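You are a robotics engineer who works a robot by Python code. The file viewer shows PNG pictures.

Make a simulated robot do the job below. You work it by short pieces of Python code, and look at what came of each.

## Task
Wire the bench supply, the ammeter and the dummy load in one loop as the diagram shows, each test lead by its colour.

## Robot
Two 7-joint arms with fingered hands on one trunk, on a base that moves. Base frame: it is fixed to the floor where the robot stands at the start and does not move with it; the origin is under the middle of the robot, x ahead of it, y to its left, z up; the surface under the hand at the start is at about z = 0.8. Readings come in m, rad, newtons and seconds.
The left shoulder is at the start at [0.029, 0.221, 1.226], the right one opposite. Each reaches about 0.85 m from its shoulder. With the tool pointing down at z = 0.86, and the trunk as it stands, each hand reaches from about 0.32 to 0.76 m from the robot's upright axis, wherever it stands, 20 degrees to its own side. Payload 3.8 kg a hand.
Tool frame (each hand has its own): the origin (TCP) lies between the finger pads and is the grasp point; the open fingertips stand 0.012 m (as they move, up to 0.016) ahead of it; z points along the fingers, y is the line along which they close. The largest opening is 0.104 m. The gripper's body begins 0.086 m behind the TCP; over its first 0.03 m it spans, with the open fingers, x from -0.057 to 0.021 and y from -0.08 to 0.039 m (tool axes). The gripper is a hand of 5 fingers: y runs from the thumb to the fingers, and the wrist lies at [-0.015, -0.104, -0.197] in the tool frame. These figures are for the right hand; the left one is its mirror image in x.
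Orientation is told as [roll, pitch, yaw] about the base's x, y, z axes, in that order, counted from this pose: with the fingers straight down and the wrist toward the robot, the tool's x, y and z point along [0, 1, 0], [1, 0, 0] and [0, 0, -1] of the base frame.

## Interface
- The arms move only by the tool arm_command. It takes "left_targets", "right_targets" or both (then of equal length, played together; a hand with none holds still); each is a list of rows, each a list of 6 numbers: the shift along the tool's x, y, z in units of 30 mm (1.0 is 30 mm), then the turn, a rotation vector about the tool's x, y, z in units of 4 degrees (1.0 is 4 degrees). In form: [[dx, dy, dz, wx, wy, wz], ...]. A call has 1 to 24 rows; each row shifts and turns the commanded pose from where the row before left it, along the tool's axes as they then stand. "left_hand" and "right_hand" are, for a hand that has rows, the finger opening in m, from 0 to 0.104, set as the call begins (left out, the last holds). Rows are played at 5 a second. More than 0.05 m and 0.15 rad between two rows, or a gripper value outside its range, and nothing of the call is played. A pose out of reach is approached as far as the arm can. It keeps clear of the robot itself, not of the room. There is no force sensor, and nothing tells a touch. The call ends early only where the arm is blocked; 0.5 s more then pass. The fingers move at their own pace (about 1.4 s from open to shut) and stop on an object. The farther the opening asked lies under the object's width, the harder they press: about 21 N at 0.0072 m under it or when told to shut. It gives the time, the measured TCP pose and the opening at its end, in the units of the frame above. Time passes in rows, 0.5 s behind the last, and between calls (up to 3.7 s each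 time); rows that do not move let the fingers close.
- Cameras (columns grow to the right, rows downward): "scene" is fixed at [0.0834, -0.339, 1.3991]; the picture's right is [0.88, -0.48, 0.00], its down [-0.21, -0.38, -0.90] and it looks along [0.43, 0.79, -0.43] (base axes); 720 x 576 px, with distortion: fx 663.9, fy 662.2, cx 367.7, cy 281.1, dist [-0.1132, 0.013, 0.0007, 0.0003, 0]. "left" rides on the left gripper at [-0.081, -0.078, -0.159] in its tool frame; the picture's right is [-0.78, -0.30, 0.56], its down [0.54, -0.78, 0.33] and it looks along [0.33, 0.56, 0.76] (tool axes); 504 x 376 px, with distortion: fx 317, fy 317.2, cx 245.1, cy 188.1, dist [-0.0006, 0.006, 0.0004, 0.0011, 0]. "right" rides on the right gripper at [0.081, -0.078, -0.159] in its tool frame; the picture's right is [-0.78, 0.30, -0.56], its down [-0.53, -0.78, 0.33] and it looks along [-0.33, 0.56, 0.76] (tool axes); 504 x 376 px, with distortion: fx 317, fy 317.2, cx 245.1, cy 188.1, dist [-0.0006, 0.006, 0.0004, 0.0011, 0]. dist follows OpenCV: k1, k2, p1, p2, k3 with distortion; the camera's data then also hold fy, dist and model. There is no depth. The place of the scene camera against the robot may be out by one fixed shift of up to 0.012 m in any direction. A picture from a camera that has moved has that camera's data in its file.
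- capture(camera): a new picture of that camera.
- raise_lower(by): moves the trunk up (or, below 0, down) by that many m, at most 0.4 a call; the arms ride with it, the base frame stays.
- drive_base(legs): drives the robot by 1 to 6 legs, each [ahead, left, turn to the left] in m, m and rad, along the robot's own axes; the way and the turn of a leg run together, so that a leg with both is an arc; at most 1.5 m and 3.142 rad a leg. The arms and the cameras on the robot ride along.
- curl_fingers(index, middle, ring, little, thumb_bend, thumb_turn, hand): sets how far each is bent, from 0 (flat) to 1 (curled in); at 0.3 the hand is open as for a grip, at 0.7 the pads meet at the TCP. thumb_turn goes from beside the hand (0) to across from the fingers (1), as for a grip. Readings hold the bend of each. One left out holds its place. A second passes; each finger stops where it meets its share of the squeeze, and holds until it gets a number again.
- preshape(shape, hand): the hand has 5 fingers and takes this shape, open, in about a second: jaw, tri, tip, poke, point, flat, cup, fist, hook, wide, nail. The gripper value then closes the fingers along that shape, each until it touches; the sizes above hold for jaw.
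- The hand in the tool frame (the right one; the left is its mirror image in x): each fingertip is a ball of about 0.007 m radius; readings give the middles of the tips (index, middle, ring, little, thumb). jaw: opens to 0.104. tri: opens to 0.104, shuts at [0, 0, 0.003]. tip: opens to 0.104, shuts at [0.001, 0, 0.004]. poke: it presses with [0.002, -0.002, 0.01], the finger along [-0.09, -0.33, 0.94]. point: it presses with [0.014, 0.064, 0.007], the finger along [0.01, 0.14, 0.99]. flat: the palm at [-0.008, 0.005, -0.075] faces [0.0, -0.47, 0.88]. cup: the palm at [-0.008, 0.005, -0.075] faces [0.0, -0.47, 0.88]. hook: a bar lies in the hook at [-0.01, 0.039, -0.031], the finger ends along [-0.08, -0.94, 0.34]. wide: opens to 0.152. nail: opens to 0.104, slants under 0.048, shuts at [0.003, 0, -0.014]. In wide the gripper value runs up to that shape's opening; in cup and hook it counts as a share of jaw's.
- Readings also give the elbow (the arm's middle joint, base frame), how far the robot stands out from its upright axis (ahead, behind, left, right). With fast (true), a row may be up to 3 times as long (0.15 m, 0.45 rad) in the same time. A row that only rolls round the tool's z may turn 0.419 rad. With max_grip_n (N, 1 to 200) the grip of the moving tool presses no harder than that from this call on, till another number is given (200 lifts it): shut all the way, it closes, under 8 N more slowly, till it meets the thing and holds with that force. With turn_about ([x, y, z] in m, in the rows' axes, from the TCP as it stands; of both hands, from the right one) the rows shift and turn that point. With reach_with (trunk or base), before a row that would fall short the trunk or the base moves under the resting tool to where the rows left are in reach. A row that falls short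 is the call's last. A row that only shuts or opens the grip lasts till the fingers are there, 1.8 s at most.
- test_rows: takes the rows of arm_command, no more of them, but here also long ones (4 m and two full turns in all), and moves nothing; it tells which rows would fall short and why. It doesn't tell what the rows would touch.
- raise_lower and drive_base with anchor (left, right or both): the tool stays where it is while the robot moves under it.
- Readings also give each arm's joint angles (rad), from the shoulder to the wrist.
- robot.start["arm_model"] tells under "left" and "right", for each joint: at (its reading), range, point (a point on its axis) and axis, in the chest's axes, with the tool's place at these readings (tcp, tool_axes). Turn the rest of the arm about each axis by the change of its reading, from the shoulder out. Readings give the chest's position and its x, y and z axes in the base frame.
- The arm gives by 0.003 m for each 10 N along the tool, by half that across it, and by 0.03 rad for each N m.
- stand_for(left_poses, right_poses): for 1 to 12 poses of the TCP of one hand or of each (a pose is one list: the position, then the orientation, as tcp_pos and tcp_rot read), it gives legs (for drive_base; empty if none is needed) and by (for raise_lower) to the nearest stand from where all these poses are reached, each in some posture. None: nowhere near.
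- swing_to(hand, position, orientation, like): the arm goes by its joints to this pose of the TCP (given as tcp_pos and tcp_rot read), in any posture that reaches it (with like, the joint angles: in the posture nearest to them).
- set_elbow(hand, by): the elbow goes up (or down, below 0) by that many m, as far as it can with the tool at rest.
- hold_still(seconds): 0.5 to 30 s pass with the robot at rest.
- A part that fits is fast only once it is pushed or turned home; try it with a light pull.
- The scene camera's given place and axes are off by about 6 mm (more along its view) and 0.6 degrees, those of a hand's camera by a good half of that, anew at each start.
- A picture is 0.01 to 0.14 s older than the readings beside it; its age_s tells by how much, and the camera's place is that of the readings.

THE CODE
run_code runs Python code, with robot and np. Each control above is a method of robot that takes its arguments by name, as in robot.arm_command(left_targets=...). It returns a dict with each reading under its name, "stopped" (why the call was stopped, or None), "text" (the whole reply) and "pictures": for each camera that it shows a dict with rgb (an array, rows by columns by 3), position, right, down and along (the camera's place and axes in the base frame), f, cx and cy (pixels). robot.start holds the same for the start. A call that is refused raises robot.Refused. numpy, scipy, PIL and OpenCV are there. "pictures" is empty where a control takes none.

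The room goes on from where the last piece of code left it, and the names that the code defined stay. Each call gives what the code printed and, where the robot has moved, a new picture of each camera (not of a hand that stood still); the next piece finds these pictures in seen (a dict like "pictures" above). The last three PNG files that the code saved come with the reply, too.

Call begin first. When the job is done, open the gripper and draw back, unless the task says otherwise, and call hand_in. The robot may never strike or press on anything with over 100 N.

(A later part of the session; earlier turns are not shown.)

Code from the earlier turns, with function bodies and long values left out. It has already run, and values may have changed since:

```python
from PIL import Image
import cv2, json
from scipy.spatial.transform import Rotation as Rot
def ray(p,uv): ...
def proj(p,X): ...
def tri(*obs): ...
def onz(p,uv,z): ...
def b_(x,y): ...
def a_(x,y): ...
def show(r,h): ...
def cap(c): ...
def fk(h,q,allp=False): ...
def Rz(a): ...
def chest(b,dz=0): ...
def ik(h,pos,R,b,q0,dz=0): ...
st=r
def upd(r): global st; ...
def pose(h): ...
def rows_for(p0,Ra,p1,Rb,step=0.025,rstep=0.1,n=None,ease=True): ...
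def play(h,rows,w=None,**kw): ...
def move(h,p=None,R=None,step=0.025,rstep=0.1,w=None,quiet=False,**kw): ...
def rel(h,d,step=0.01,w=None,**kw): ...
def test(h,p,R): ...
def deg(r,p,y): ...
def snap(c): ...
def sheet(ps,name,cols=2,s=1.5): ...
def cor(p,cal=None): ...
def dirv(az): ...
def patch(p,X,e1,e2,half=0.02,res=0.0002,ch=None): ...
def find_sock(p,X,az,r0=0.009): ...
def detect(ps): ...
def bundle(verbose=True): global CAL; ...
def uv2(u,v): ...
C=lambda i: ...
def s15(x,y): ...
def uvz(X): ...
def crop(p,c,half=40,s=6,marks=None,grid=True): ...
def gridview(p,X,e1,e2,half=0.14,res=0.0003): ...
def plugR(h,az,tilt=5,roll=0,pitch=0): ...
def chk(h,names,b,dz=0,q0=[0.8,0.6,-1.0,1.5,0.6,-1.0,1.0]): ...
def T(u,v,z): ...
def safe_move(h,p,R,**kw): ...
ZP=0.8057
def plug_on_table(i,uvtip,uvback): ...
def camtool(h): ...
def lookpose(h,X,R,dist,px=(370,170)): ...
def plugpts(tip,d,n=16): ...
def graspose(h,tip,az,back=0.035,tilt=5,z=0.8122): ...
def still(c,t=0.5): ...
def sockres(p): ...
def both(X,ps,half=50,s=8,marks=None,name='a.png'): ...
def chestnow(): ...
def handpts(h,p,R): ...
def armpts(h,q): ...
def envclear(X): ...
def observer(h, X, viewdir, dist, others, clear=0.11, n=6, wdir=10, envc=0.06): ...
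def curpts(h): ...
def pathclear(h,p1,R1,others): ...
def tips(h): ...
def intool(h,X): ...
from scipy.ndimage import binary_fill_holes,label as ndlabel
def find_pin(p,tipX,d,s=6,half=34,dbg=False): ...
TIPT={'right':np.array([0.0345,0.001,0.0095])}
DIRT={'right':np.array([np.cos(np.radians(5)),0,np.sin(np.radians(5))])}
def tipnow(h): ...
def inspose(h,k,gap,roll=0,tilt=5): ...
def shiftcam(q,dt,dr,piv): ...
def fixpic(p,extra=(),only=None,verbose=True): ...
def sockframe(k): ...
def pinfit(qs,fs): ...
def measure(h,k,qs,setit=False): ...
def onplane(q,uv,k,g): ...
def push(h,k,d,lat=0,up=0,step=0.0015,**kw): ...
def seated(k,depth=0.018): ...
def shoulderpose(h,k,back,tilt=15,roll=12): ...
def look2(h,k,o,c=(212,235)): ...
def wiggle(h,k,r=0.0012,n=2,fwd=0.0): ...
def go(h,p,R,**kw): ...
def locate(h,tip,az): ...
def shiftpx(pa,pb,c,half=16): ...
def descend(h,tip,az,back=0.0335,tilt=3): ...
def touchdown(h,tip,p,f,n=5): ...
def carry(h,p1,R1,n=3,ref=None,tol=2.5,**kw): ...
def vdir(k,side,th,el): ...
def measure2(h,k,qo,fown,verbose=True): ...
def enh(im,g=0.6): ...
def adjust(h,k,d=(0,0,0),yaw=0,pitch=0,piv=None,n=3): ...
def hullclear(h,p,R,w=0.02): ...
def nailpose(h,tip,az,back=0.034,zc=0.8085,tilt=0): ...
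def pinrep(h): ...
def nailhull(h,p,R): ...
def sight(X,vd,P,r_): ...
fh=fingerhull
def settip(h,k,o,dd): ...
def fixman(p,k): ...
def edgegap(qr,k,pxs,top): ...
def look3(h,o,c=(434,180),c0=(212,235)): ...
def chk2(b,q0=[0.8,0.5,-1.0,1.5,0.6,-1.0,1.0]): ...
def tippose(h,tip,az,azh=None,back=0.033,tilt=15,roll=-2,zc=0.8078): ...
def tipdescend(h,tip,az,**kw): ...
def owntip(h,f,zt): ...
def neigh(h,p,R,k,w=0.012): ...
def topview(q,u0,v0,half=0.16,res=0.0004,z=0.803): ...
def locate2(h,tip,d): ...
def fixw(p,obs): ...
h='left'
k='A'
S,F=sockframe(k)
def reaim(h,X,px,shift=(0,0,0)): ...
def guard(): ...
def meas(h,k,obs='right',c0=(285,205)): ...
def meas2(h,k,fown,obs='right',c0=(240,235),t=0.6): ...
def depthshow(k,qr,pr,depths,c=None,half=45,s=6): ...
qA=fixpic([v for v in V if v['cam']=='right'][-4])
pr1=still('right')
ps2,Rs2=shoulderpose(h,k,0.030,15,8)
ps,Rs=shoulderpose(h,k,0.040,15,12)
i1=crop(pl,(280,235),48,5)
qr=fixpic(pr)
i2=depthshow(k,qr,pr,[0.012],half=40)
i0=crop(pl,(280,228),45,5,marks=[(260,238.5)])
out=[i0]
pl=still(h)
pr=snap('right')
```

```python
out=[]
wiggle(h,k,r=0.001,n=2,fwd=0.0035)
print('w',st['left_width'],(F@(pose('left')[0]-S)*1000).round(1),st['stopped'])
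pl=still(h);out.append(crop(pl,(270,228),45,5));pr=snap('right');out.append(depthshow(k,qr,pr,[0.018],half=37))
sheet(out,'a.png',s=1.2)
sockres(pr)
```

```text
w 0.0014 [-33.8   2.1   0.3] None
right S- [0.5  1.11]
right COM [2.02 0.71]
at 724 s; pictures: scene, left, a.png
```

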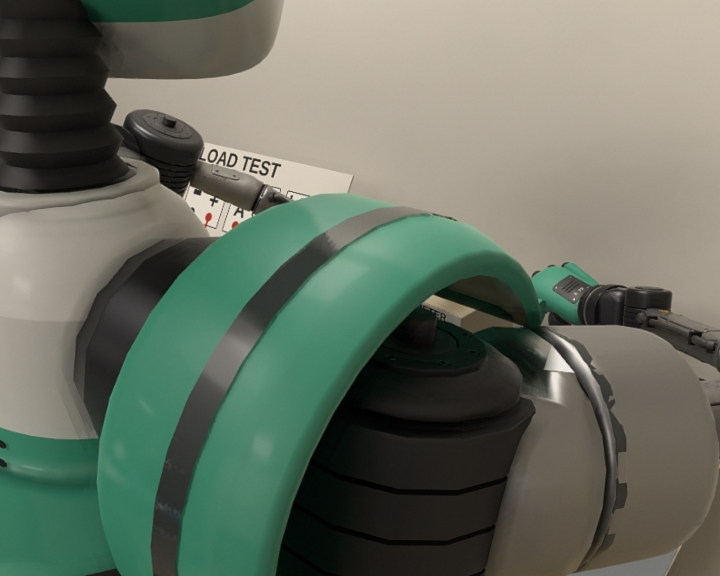

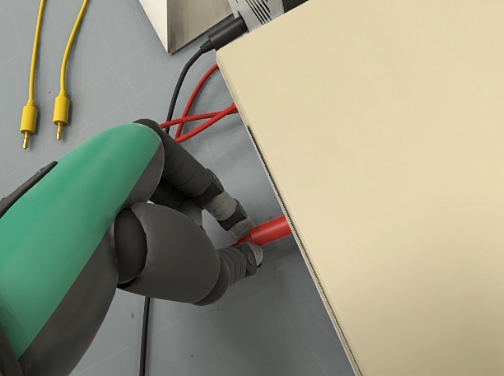

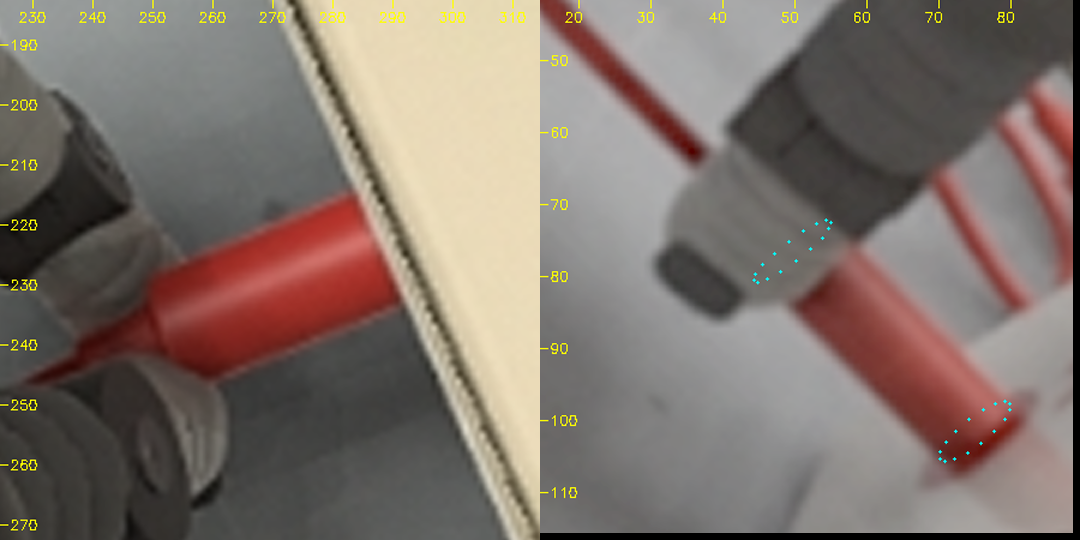

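```python
push(h,k,-0.005)
play(h,[[0]*6]*5,0.021)
push(h,k,-0.015,lat=0.006,up=0.035,step=0.006)
pl=still(h);pr=snap('right');qr=fixpic(pr);ql=fixpic(pl)
sheet([crop(pl,proj(ql,S-F[0]*0.015),48,5,marks=[proj(ql,x) for x in seated(k)]),depthshow(k,qr,pr,[0.018],half=40)],'a.png',s=1.3)
Image.fromarray(topview(ql,0.56,0.36,half=0.2,res=0.0004)).save('b.png')
```

```text
moved (fwd,left,up) mm [-0.3 -1.4  1.9] tip by reading [-2.5  0.  25.4] w 0.0004 [-0.0004, 0.0081, 0.004] [0.0005, -0.008, 0.0032]
moved (fwd,left,up) mm [-13.7   6.9  34.7] tip by reading [-16.5   7.4  60.2] w 0.0234 [-0.0012, 0.0172, 0.0044] [-0.0004, -0.0186, 0.0032]
fix right 3 [ 0.5 -1.7 -1.4  1.3 -0.3 -0.5] res 1.9
at 730 s; pictures: scene, left, a.png, b.png
```

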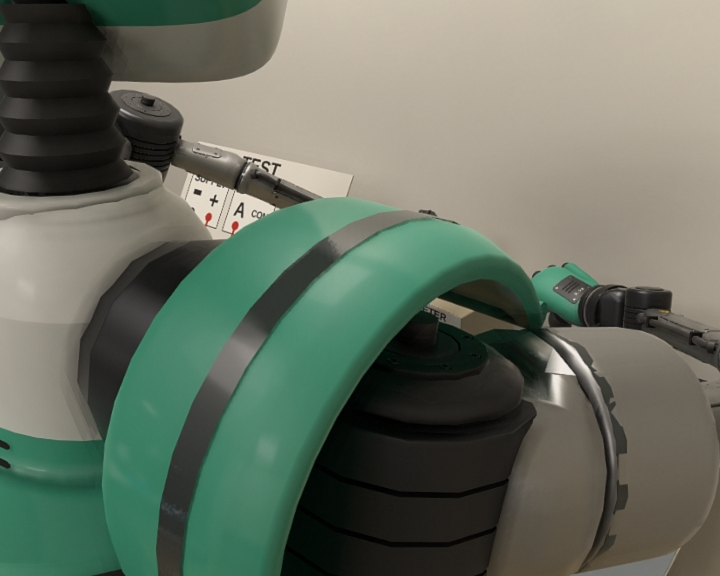

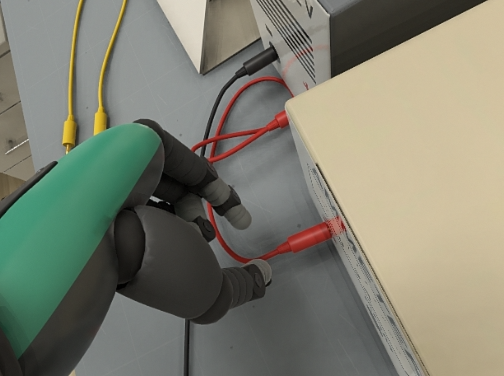

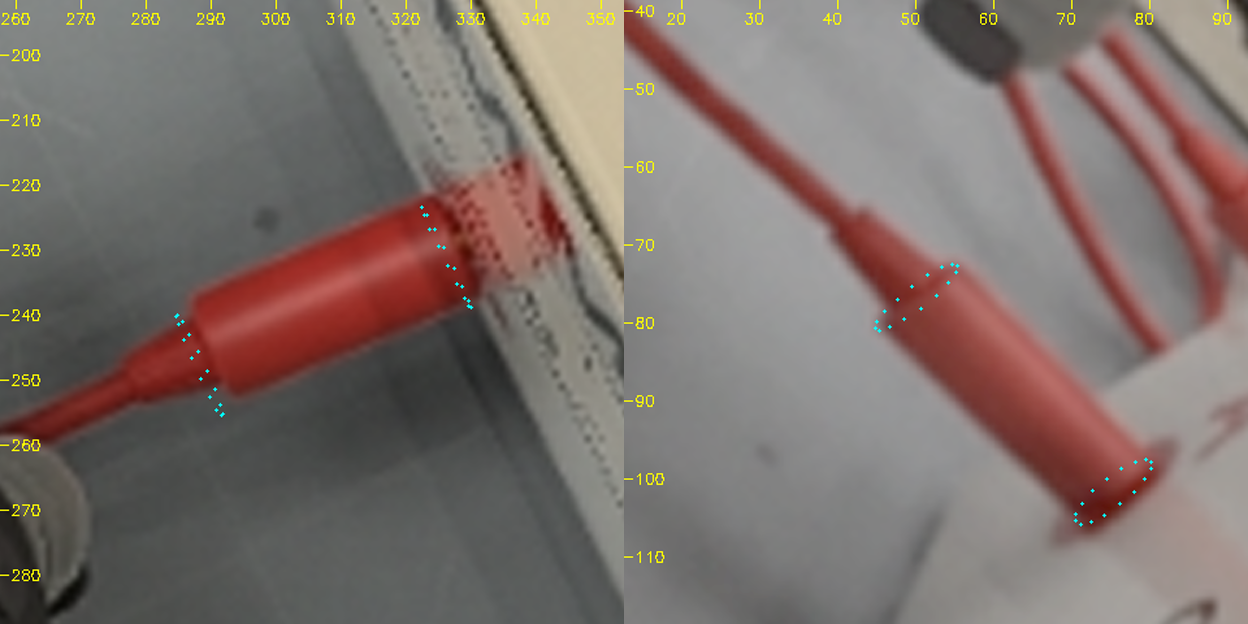

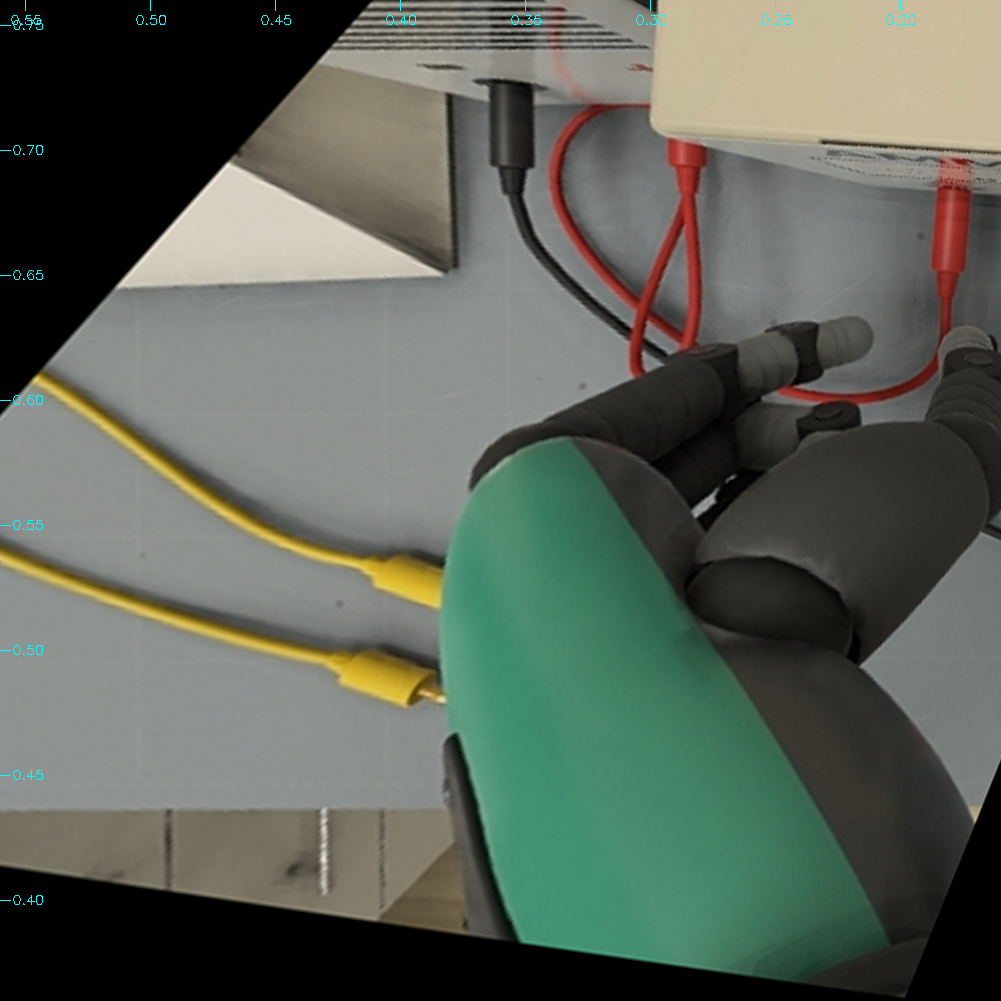

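```python
find_pin_old=find_pin
def find_pin(p,tipX,d,s=6,half=34,dbg=False):
    q=cor(p) if 'fixed' not in p else p
    a,b_=proj(q,tipX),proj(q,np.array(tipX)-0.018*np.array(d));c=(a+b_)/2;L=np.linalg.norm(a-b_)
    im=crop(p,c,half,s,grid=False).astype(np.float32);x0,y0=int(round(c[0]))-half,int(round(c[1]))-half
    R,G_,B=im[...,0],im[...,1],im[...,2]
    m=((G_-B>0.22*G_+6)&(R-B>30)&(G_>0.58*R))|((R>235)&(G_>215)&(R-B>25))
    m=binary_fill_holes(m);lab,n=ndlabel(m)
    if n==0: return None
    cen=np.array([half*s,half*s]);best=None
    for k in range(1,n+1):
        yy,xx=np.nonzero(lab==k)
        if len(xx)<60: continue
        dd=np.hypot(xx-cen[0],yy-cen[1]).min()
        if best is None or dd<best[0]: best=(dd,xx,yy)
    if best is None: return None
    P=(np.c_[best[1],best[2]]-(s-1)/2)/s+[x0,y0];ax=(a-b_)/L
    for it in range(4):
        t=P@ax;hi=t.max();Q=P[t>hi-0.72*L];tq=Q@ax;nr=np.array([-ax[1],ax[0]]);wq=Q@nr
        sel=(tq<hi-0.15*L)
        if sel.sum()<20: return None
        co=np.polyfit(tq[sel],wq[sel],1);ax=ax+co[0]*nr;ax/=np.linalg.norm(ax)
    mu=Q.mean(0);t=(Q-mu)@ax;hi=np.percentile(t,99.75)
    return dict(tip=mu+ax*hi,base=mu+ax*(hi-L),mid=mu,ax=ax,w=np.sqrt(12*np.var((Q-mu)@np.array([-ax[1],ax[0]]))))
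y1=np.array([0.342,0.526,ZP]);y2=np.array([0.302,0.524,ZP]);azy=-88
p_,R_=pose(h)
move(h,p_+T(-0.04,0.02,0.05),R_)
gp,gR=tippose(h,y1,azy);hov=gp+[0,0,0.07]
print(test(h,hov,gR)[:200]);print(pathclear(h,hov,gR,curpts('right')),hullclear(h,gp,gR))
```

```text
left at [0.4688 0.4104 0.9276] [-15.2  12.1 108.7] err 0.0038 0.002 w 0.0234 q [1.808, 0.756, -2.019, 1.838, 1.176, -1.491, 2.759]
every row is in reach
left fingertips at the last pose, as now bent (base frame): [[0.361, 0.559, 0.879], [0.336, 0.581, 0.925], [0.333, 0.599, 0.929], [0.331, 0.611, 0.932], [0.324, 0.559, 0.879]]
(np.float64(0.076), np.float64(0.228)) (array([ 86.,  83.,  86., 112.,  84.,  74.,  71., 115., 130., 148., 154., 166., 271., 259.]), array([  0.,  15.,  38.,  80.,  29.,  30.,  35.,  -0.,  17.,  48.,  77., 101., 181., 176.]))
at 731 s; pictures: scene, left
```

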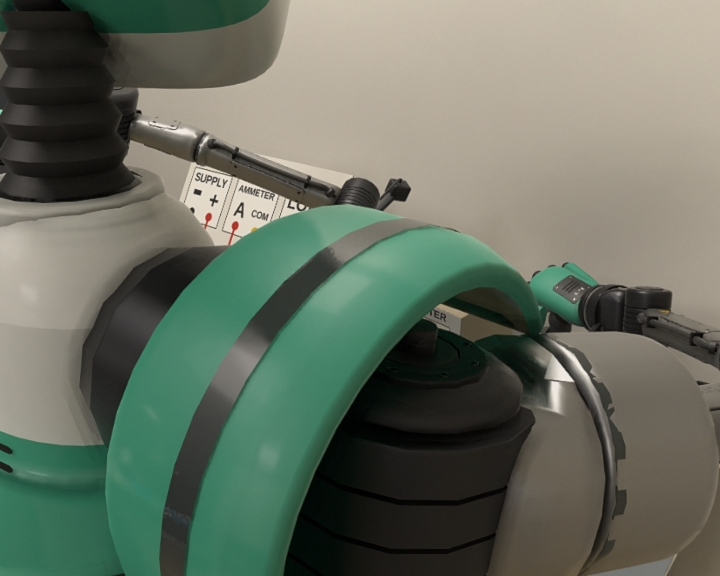

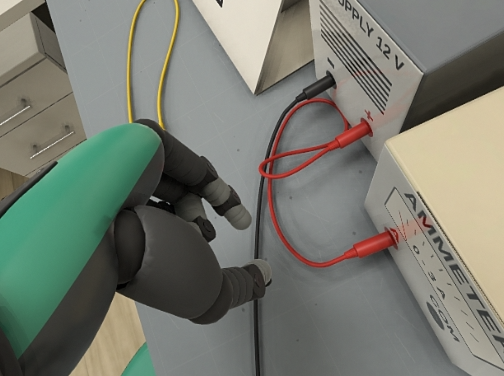

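```python
print(uvz(np.array(st['left_elbow'])))
go(h,hov,gR)
print(uvz(np.array(st['left_elbow'])))
t1,a1,p1,f1=locate(h,y1,azy);t2,a2,p2,f2=locate(h,y2,azy)
print(uvz(t1),uvz(t2))
ql=cor(p2)
sheet([crop(p2,f1['mid'],60,5,marks=[f1['tip'],f1['base'],f2['tip'],f2['base']]),topview(ql,0.54,0.36,half=0.12,res=0.0004)],'a.png',s=1.1)
```

```text
[0.3401 0.3947 1.2474]
clear (np.float64(0.076), np.float64(0.228))
left at [0.3432 0.5607 0.8821] [-14.8  -1.5   2.3] err 0.0024 0.011 w 0.0234 q [1.695, 1.494, -2.103, 1.644, 2.203, -0.552, -0.59]
[0.1585 0.5029 1.2161]
tip [0.3415 0.5264 0.8057] az -87.1 pin len 0.0180 px [317.4 260.6] tool [-0.0131 -0.005   0.0824]
tip [0.3014 0.5242 0.8057] az -87.7 pin len 0.0180 px [342. 312.] tool [-0.0138 -0.0451  0.0816]
[0.5154 0.3575 0.8057] [0.4775 0.3706 0.8057]
at 736 s; pictures: scene, left, a.png
```

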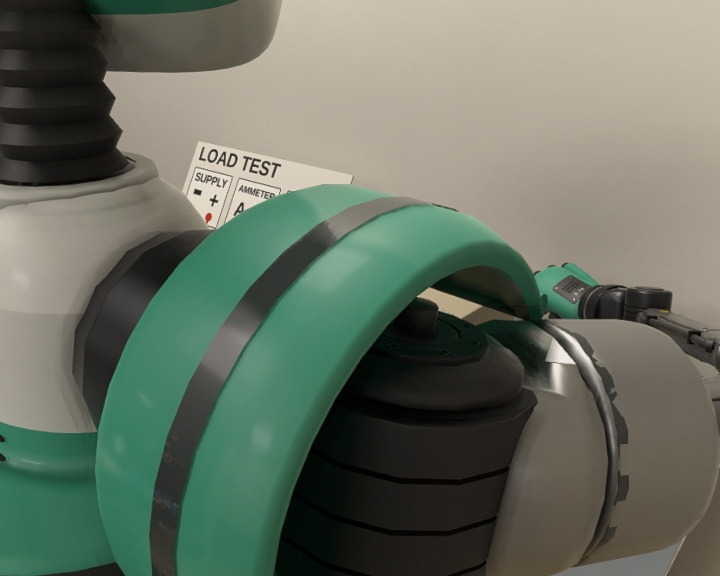

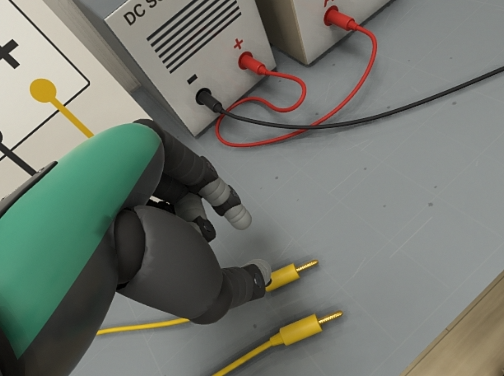

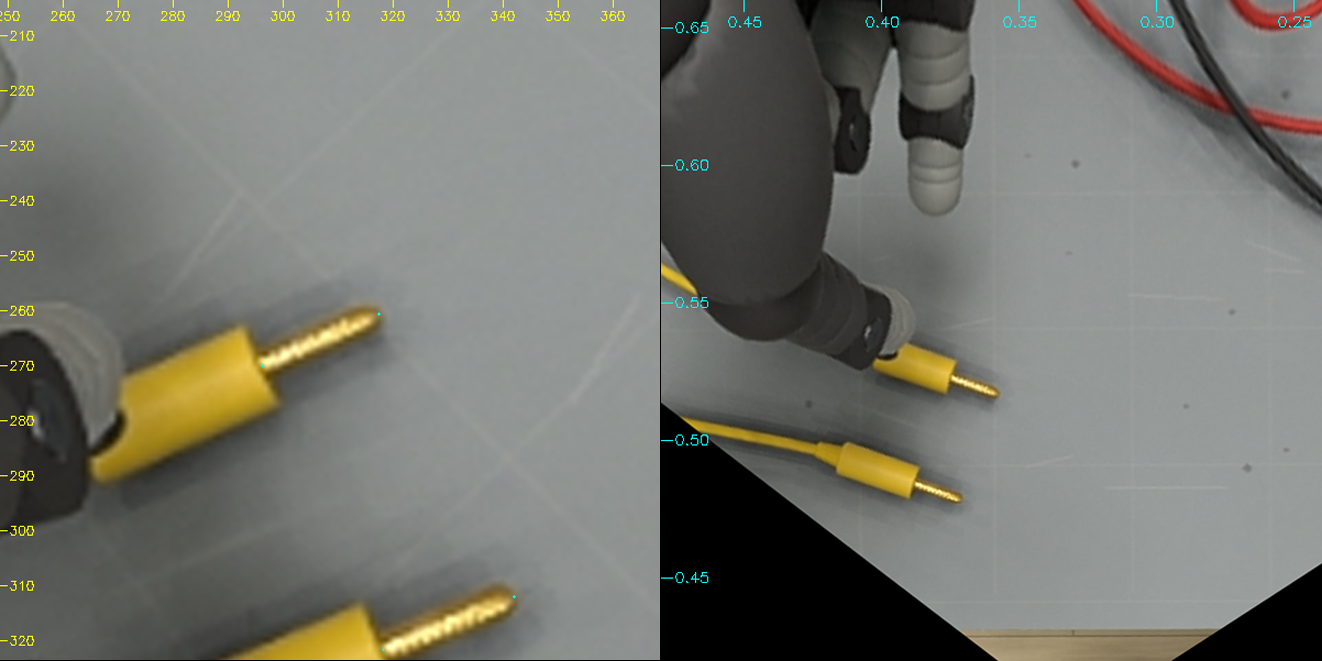

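```python
upd(robot.set_elbow(hand=h,by=-0.15));print(st['left_joint angles'],st['left_elbow'])
play(h,[[0]*6]*3,0.0205)
tip,p1,f1=tipdescend(h,t1,a1)
play(h,[[0]*6]*7,0.0,max_grip_n=5)
p2=snap(h);print('w',st['left_width'])
rel(h,T(0.020,-0.032,0.001),step=0.004)
p3=still(h,0.5);print('w',st['left_width'])
sheet([crop(x,(275,240),48,5) for x in (p1,p2,p3)],'a.png',cols=3,s=1)
```

```text
[-0.072, 1.154, 0.023, 1.651, 1.637, -0.925, -0.391] [-0.0708, 0.4926, 1.1061]
left at [0.3395 0.5618 0.8196] [-14.9  -2.3   2.7] err 0.0018 0.007 w 0.0211 q [-0.031, 1.037, -0.068, 1.534, 1.6, -0.867, -0.515]
tip [0.343  0.5254 0.8057] az -86.8 pin len 0.0180 px [300.8 226.8] tool [-0.0314  0.0012  0.0228]
left moved [ 0.0024 -0.0027 -0.0068] asked [ 0.0021 -0.0022 -0.0074] w 0.0208
tip [0.3431 0.5262 0.8057] az -87.0 pin len 0.0180 px [296.2 226.1] tool [-0.0296 -0.0004  0.0151]
tips z [0.8093 0.8087]
w 0.0043
left moved [ 0.03   -0.0227  0.0007] asked [ 0.0306 -0.022   0.001 ] w 0.0038
w 0.0038
at 749 s; pictures: scene, left, a.png
```

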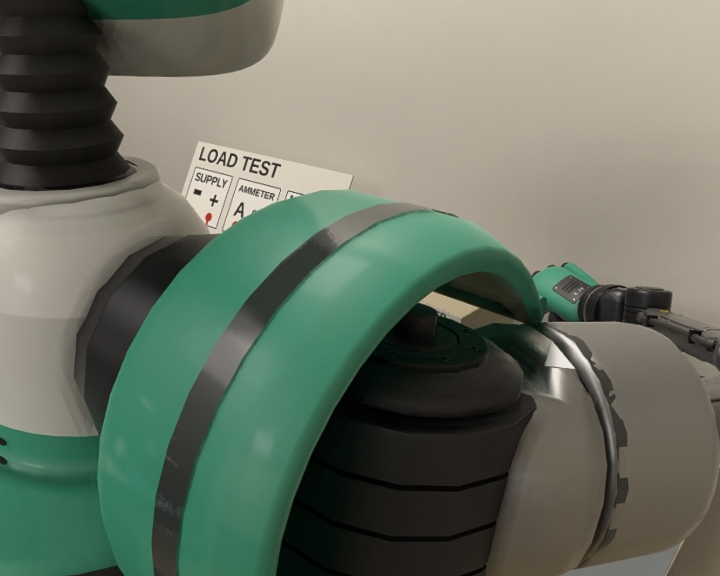

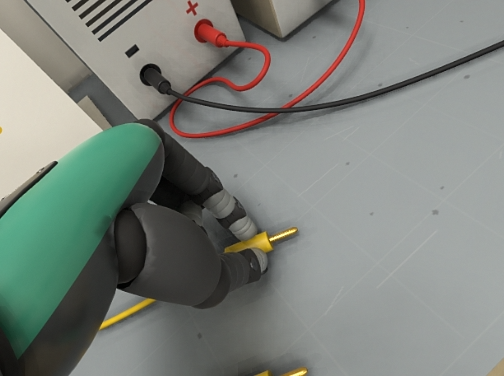

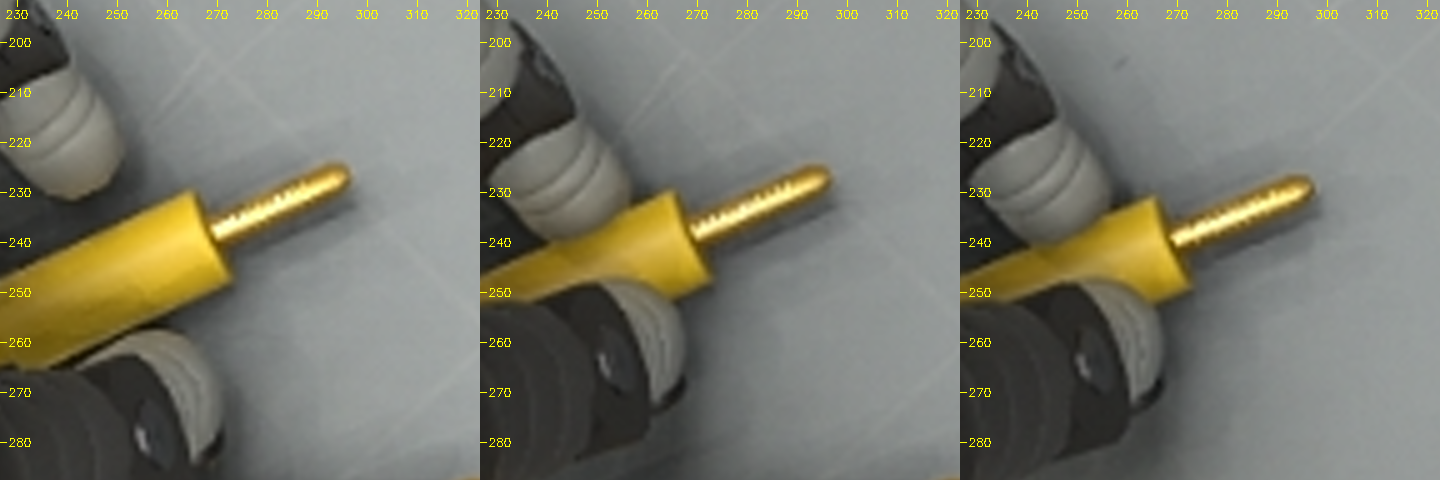

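```python
play(h,[[0]*6]*4,0.0205)
rel(h,np.array([0,0,0.06]),step=0.012)
tip=tip+T(0.020,-0.032,0)
gp,gR=nailpose(h,tip,a1)
move(h,gp+[0,0,0.075],gR)
upd(robot.preshape(shape='nail',hand=h));play(h,[[0]*6]*6,0.0215)
fingerhull=lambda h,p,R,w=0:nailhull(h,p,R)
tip,a1,p1,f1=locate(h,tip,a1);t2,a2,p2,f2=locate(h,t2,a2)
gp,gR=nailpose(h,tip,a1);print(hullclear(h,gp,gR)[0])
P_,r_=nailhull(h,gp,gR);ql=cor(p2)
tv=topview(ql,0.54,0.35,half=0.14,res=0.0004)
for X_,rr in list(zip(P_,r_))[:11]:
    uu,vv,zz=uvz(X_);cv2.circle(tv,(int(350-(vv-0.35)/0.0004),int(350-(uu-0.54)/0.0004)),int((rr+0.004)/0.0004),(255,0,255),1)
Image.fromarray(tv).save('a.png');print(st['left_joint angles'])
```

```text
left moved [-0.0004  0.0014  0.0606] asked [0.   0.   0.06] w 0.0209
left at [0.3718 0.5406 0.8705] [-0.2  0.1  2.9] err 0.0018 0.004 w 0.0209 q [0.054, 1.15, -0.173, 1.817, 1.159, -0.862, -0.063]
tip [0.3752 0.5045 0.8057] az -84.8 pin len 0.0180 px [333.  235.9] tool [-0.0359  0.0013  0.0645]
tip [0.3019 0.524  0.8057] az -87.3 pin len 0.0180 px [353.3 356.7] tool [-0.0128 -0.0708  0.0644]
[ 78.  70.  69.  94.  62.  53.  53.  94. 101. 108. 122. 131. 136. 152. 238. 240.]
[0.056, 1.148, -0.175, 1.815, 1.161, -0.862, -0.065]
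at 758 s; pictures: scene, left, a.png
```

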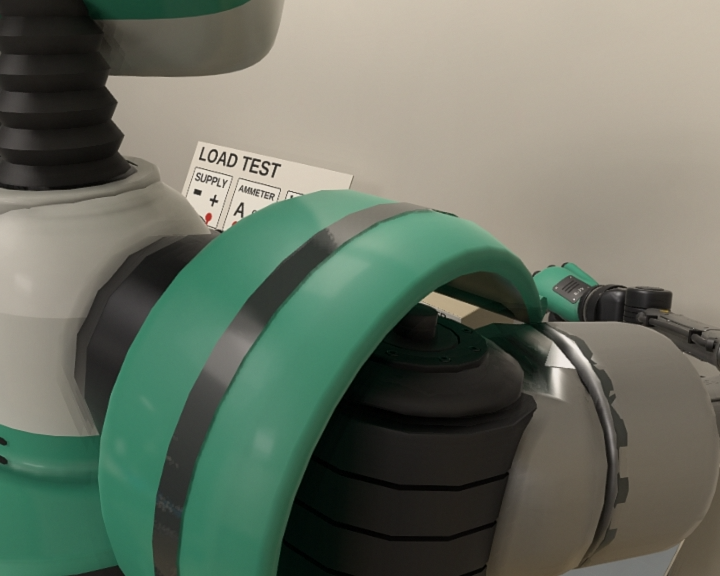

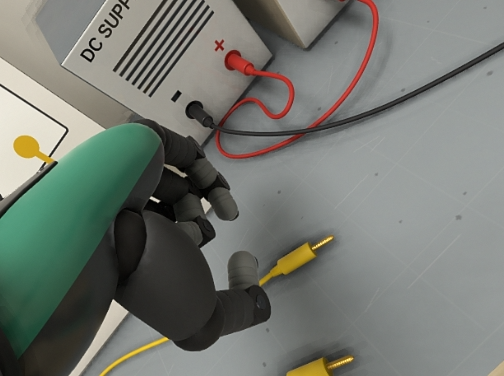

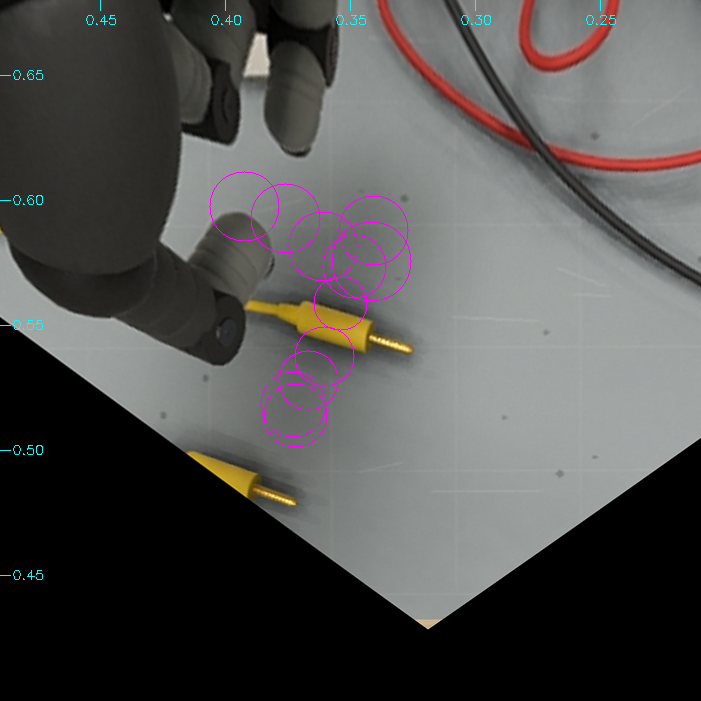

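```python
def nailpick(h,tip,a,back=0.036):
    gp,gR=nailpose(h,tip,a,back);move(h,gp+[0,0,0.03],gR,step=0.012)
    tip,a,p,f=locate(h,tip,a)
    gp,gR=nailpose(h,tip,a,back);move(h,gp+[0,0,0.012],gR,step=0.008)
    tip,a,p,f=locate(h,tip,a)
    pn,Rn=pose(h);tl=intool(h,tip)
    d=Rn@np.array([tl[0]+back+0.003,tl[1]+0.0005,0]);d[2]=0.7935-pn[2]
    rel(h,d,step=0.003)
    tip,a,p1,f=locate(h,tip,a);tl=intool(h,tip);print(pose(h)[0],tips(h)[[0,4]].round(4))
    if abs(tl[1]+0.0005)>0.003: print('off centre, not closed');return None
    play(h,[[0]*6]*8,0.0,max_grip_n=5)
    p2=snap(h);print('w',st[h+'_width'],st[h+'_fingertips'][0],st[h+'_fingertips'][4])
    TIPT[h]=np.array([tl[0],tl[1],-0.0125]);DIRT[h]=np.array([-1.,0,0])
    rel(h,np.array([0,0,0.024]),step=0.008)
    p3,f3=pinrep(h)
    upd(robot.hold_still(seconds=3))
    p4,f4=pinrep(h)
    sheet([crop(x,(262,228),45,5,marks=[f4['tip'],f4['base']] if x is p4 else None) for x in (p1,p2,p4)],'a.png',cols=3,s=1)
    return p4,f4
res_=nailpick(h,tip,a1)
```

```text
left at [0.3725 0.544  0.8251] [-0.1  0.4  5.4] err 0.0012 0.008 w 0.0223 q [0.065, 1.066, -0.241, 1.738, 1.059, -0.806, -0.051]
tip [0.3746 0.5049 0.8057] az -85.0 pin len 0.0180 px [312.1 217.8] tool [-0.0392 -0.0017  0.0193]
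left at [0.3717 0.5434 0.8046] [ 0.2 -0.2  4.8] err 0.0015 0.005 w 0.0223 q [0.056, 1.037, -0.262, 1.702, 1.047, -0.757, -0.089]
tip [0.375  0.5047 0.8057] az -85.2 pin len 0.0180 px [296.1 207.9] tool [-0.0387 -0.0001 -0.0009]
left moved [ 0.0002  0.0025 -0.0116] asked [ 0.0004  0.0004 -0.0115] w 0.0223
tip [0.3746 0.5045 0.8057] az -85.1 pin len 0.0180 px [289.2 201. ] tool [-0.0412 -0.001  -0.0123]
[0.3722 0.5457 0.7936] [[0.3908 0.5438 0.8086]
 [0.3537 0.5425 0.8088]]
w 0.0072 [-0.0038, 0.0093, -0.0147] [-0.0017, -0.013, -0.0147]
left moved [-0.001  -0.0019  0.0238] asked [0.    0.    0.024] w 0.0072
t 767.0 w 0.0072 (array([290.38, 203.16]), array([262.57, 220.8 ]), np.float64(147.6))
t 770.0 w 0.0072 (array([290.39, 203.17]), array([262.53, 220.76]), np.float64(147.7))
at 770 s; pictures: scene, left, a.png
```

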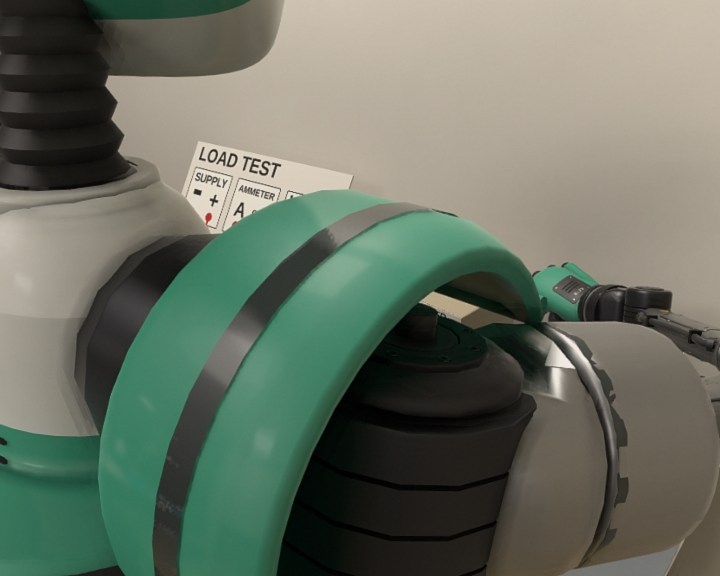

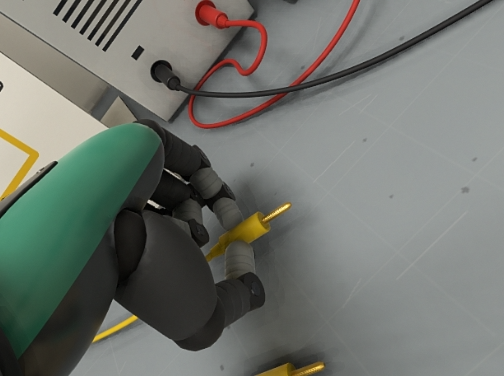

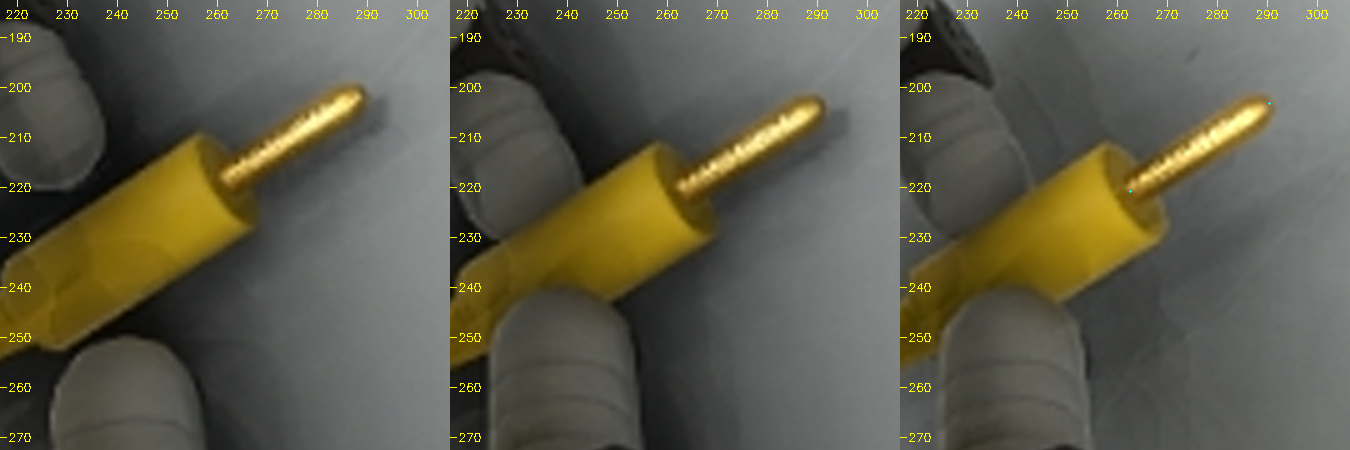

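```python
p4,f4=res_
k='COM';S,F=sockframe(k)
TIPT[h]=owntip(h,f4,-0.013)[0];print(TIPT[h])
pA,RA=pose(h)
w1=T(0.535,0.24,0.826);w2=T(0.545,0.13,0.828)
pi_,Ri=inspose(h,k,0.06)
for gap in (0.06,0,-0.013):
    a_,B_=inspose(h,k,gap);print(gap,uvz(a_).round(3),hullclear(h,a_,B_)[0],neigh(h,a_,B_,'A'))
rv=Rot.from_matrix(RA.T@Ri).as_rotvec()
pth=[(w2+(pi_-w2)*t,RA@Rot.from_rotvec(rv*t).as_matrix()) for t in np.linspace(0,1,7)]
print([hullclear(h,*x)[0].min() for x in pth],[neigh(h,*x,'A') for x in pth])
b=st['robot x, y, heading']
pe,Re=inspose(h,k,-0.012)
qq,e,m,P_=ik('left',pe,Re,b,np.array([0.78,0.48,-0.69,1.3,0.3,-1.6,2.0]));print(qq.round(2),e,m)
ps,Rs=shoulderpose(h,k,0.033,15,10)
qs_,e,m,P_=ik('left',ps,Rs,b,qq);print(qs_.round(2),e,m)
oth=np.vstack([armpts('left',qq)[2],armpts('left',qs_)[2]]+[handpts(h,*x) for x in pth])
o1=observer('right',S-F[0]*0.015,vdir(k,-1,68,24),0.30,oth,clear=0.105,n=6,envc=0.055)
```

```text
[-0.0388 -0.0033 -0.013 ]
0.06 [0.578 0.122 0.827] [ 89.  86.  82.  77.  99. 117. 134.  88.  91.  92.  91.  86.  76.  80.  55.  72.] 0.0471
0 [0.637 0.118 0.827] [29. 26. 22. 17. 39. 57. 74. 28. 31. 32. 31. 26. 16. 22. 54. 56.] 0.0149
-0.013 [0.65  0.117 0.827] [16. 13.  9.  4. 26. 44. 61. 15. 18. 19. 18. 13.  3. 10. 54. 56.] 0.0149
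[np.float64(77.0), np.float64(75.0), np.float64(70.0), np.float64(68.0), np.float64(70.0), np.float64(74.0), np.float64(55.0)] [np.float64(0.047), np.float64(0.0488), np.float64(0.0509), np.float64(0.0442), np.float64(0.0411), np.float64(0.0424), np.float64(0.0471)]
[ 1.31  0.11 -1.67  0.86  0.93 -1.71  2.34] 1.9859661251561798e-05 0.297321562800942
[ 0.99  0.35 -1.18  1.36  0.46 -1.76  2.45] 2.4806489969845976e-05 0.24737191524110336
cost 1.22 tcp [ 0.698 -0.086  0.963] rpy [-43. -29. 105.] cam [ 0.522 -0.161  0.98 ] D 0.338 px [47. 58.] env 0.055 oth 0.104 dir [-0.41 -0.81  0.41] q [ 1.22  0.86 -1.52  1.58  0.01  0.1   0.6 ]
at 770 s; pictures: none, as the robot has not moved
```

```python
go('right',o1['p'],o1['R'])
ok=carry(h,w1,RA,n=2,ref=f4['tip'],tol=4)
if ok: ok=carry(h,w2,RA,n=2,ref=f4['tip'],tol=4)
pl,fl=pinrep(h);pr=snap('right')
print(st['left_joint angles'])
```

```text
clear (np.float64(0.038), np.float64(0.417))
NOT MOVED: clearance
  leg 1 [0.543 0.3   0.822] w 0.0072 (array([290.6, 203.5]), array([ 0.85, -0.53]))
  leg 2 [0.535 0.242 0.827] w 0.0072 (array([290.5, 203.5]), array([ 0.85, -0.53]))
left at [0.4296 0.3739 0.8284] [ 0.3 -0.3  4.8] err 0.0033 0.001 w 0.0072 q [0.192, 0.744, -0.463, 1.983, 0.511, -1.073, 0.344]
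  leg 1 [0.539 0.183 0.828] w 0.0072 (array([290.9, 203.2]), array([ 0.84, -0.54]))
  leg 2 [0.545 0.131 0.827] w 0.0072 (array([290.9, 203.1]), array([ 0.84, -0.54]))
t 778.4 w 0.0072 (array([291.02, 203.04]), array([263.52, 220.76]), np.float64(147.2))
[0.264, 0.606, -0.559, 1.955, 0.384, -1.15, 0.396]
at 779 s; pictures: scene, left
```

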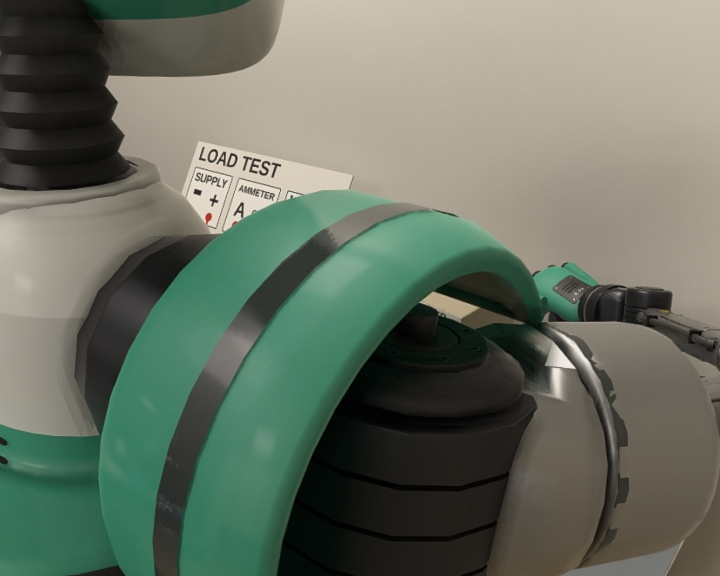

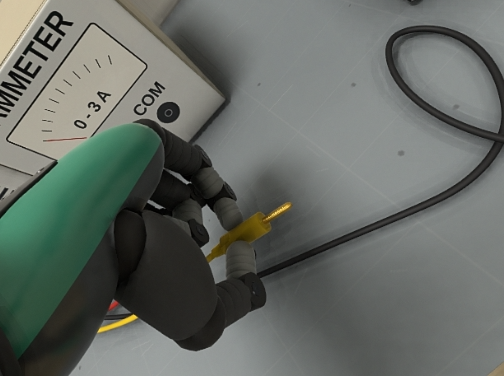

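```python
okr=go('right',o1['p'],o1['R'],env=0.035)
sockres(pl)
c_=pathclear(h,pi_,Ri,curpts('right'));print(c_)
if okr and c_[1]>0.09:
    ok=carry(h,pi_,Ri,n=4,ref=f4['tip'],tol=4)
pl,fl=pinrep(h);pr=snap('right');sockres(pl);sockres(pr)
qr=fixpic(pr);print(proj(qr,S),proj(qr,S-F[0]*0.05))
```

```text
clear (np.float64(0.038), np.float64(0.222))
right at [0.6786 0.1845 0.9665] [-42.6 -28.5 105.3] err 0.0035 0.001 w 0.0207 q [1.23, 0.866, -1.524, 1.588, -0.066, 0.105, 0.682]
left COM [-2.61  1.13]
(np.float64(0.022), np.float64(0.103))
  leg 1 [0.554 0.13  0.826] w 0.0072 (array([291.1, 203.3]), array([ 0.84, -0.54]))
  leg 2 [0.56  0.126 0.829] w 0.0072 (array([291.3, 203.6]), array([ 0.84, -0.54]))
  leg 3 [0.57  0.124 0.824] w 0.0072 (array([291.4, 203.9]), array([ 0.85, -0.53]))
  leg 4 [0.577 0.12  0.827] w 0.0072 (array([291.4, 204.1]), array([ 0.85, -0.53]))
t 787.8 w 0.0072 (array([291.42, 204.12]), array([263.75, 221.42]), np.float64(148.0))
right A [2.02 1.33]
right COM [2.33 0.89]
fix right 2 [-0.8 -0.8 -0.8 -0.1  0.2  1.1] res 0.7
[57.6874 75.1265] [14.3432 18.9237]
at 788 s; pictures: scene, right, left
```

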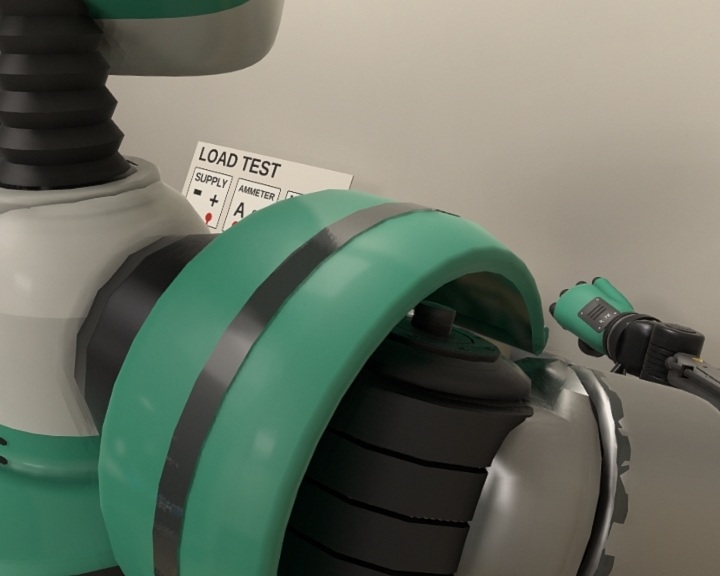

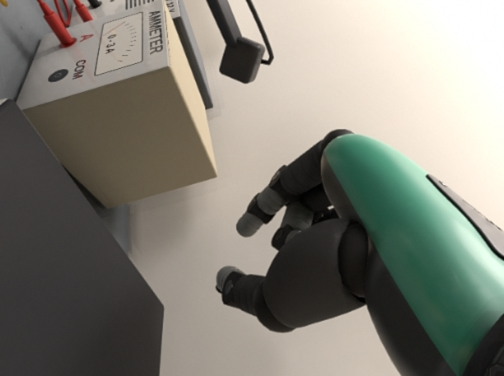

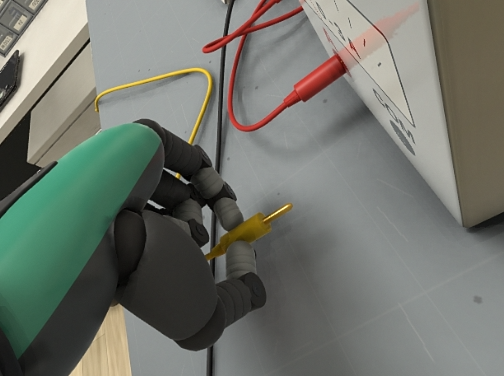

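```python
ql0=cor(pl);i0=enh(crop(pl,proj(ql0,S),30,8,marks=[proj(ql0,S)]+[proj(ql0,S+0.009*(F[1]*np.cos(x)+F[2]*np.sin(x))) for x in np.arange(0,6.28,0.4)]))
p2,R2=reaim('right',S,(75,100),(0,0.0,0.008))
go('right',p2,R2,env=0.04)
push(h,k,0.016,step=0.005)
o_,dd,ims,ql,qr,fs=meas(h,k)
sheet([i0]+ims,'a.png',cols=3,s=1.1)
Image.fromarray(topview(ql0,0.54,0.33,half=0.16,res=0.0005)).save('b.png')
```

```text
clear (np.float64(0.056), np.float64(0.091))
right at [0.6685 0.1935 0.9665] [-39.5 -27.6 107.9] err 0.0020 0.003 w 0.0207 q [1.347, 0.845, -1.656, 1.564, -0.058, 0.173, 0.754]
moved (fwd,left,up) mm [17.9  1.3  0.6] tip by reading [-42.    0.    0.6] w 0.0072 [-0.0039, 0.0092, -0.0137] [-0.0029, -0.0129, -0.0144]
tip mm (fwd,left,up) [-42.3    0.87   0.24] dir yaw -1.4 pitch 3.0 ray miss [0.54 0.54] tool [-0.0387 -0.0023 -0.0127] [-0.9982 -0.0284 -0.0535]
   fixed 2 0 hole px [ 76.8 101.8] tip px [45.2 59.4] own [291.4 204. ] w 0.0072 by reading [-42.2  -0.1   0.6]
at 790 s; pictures: scene, right, left, a.png, b.png
```

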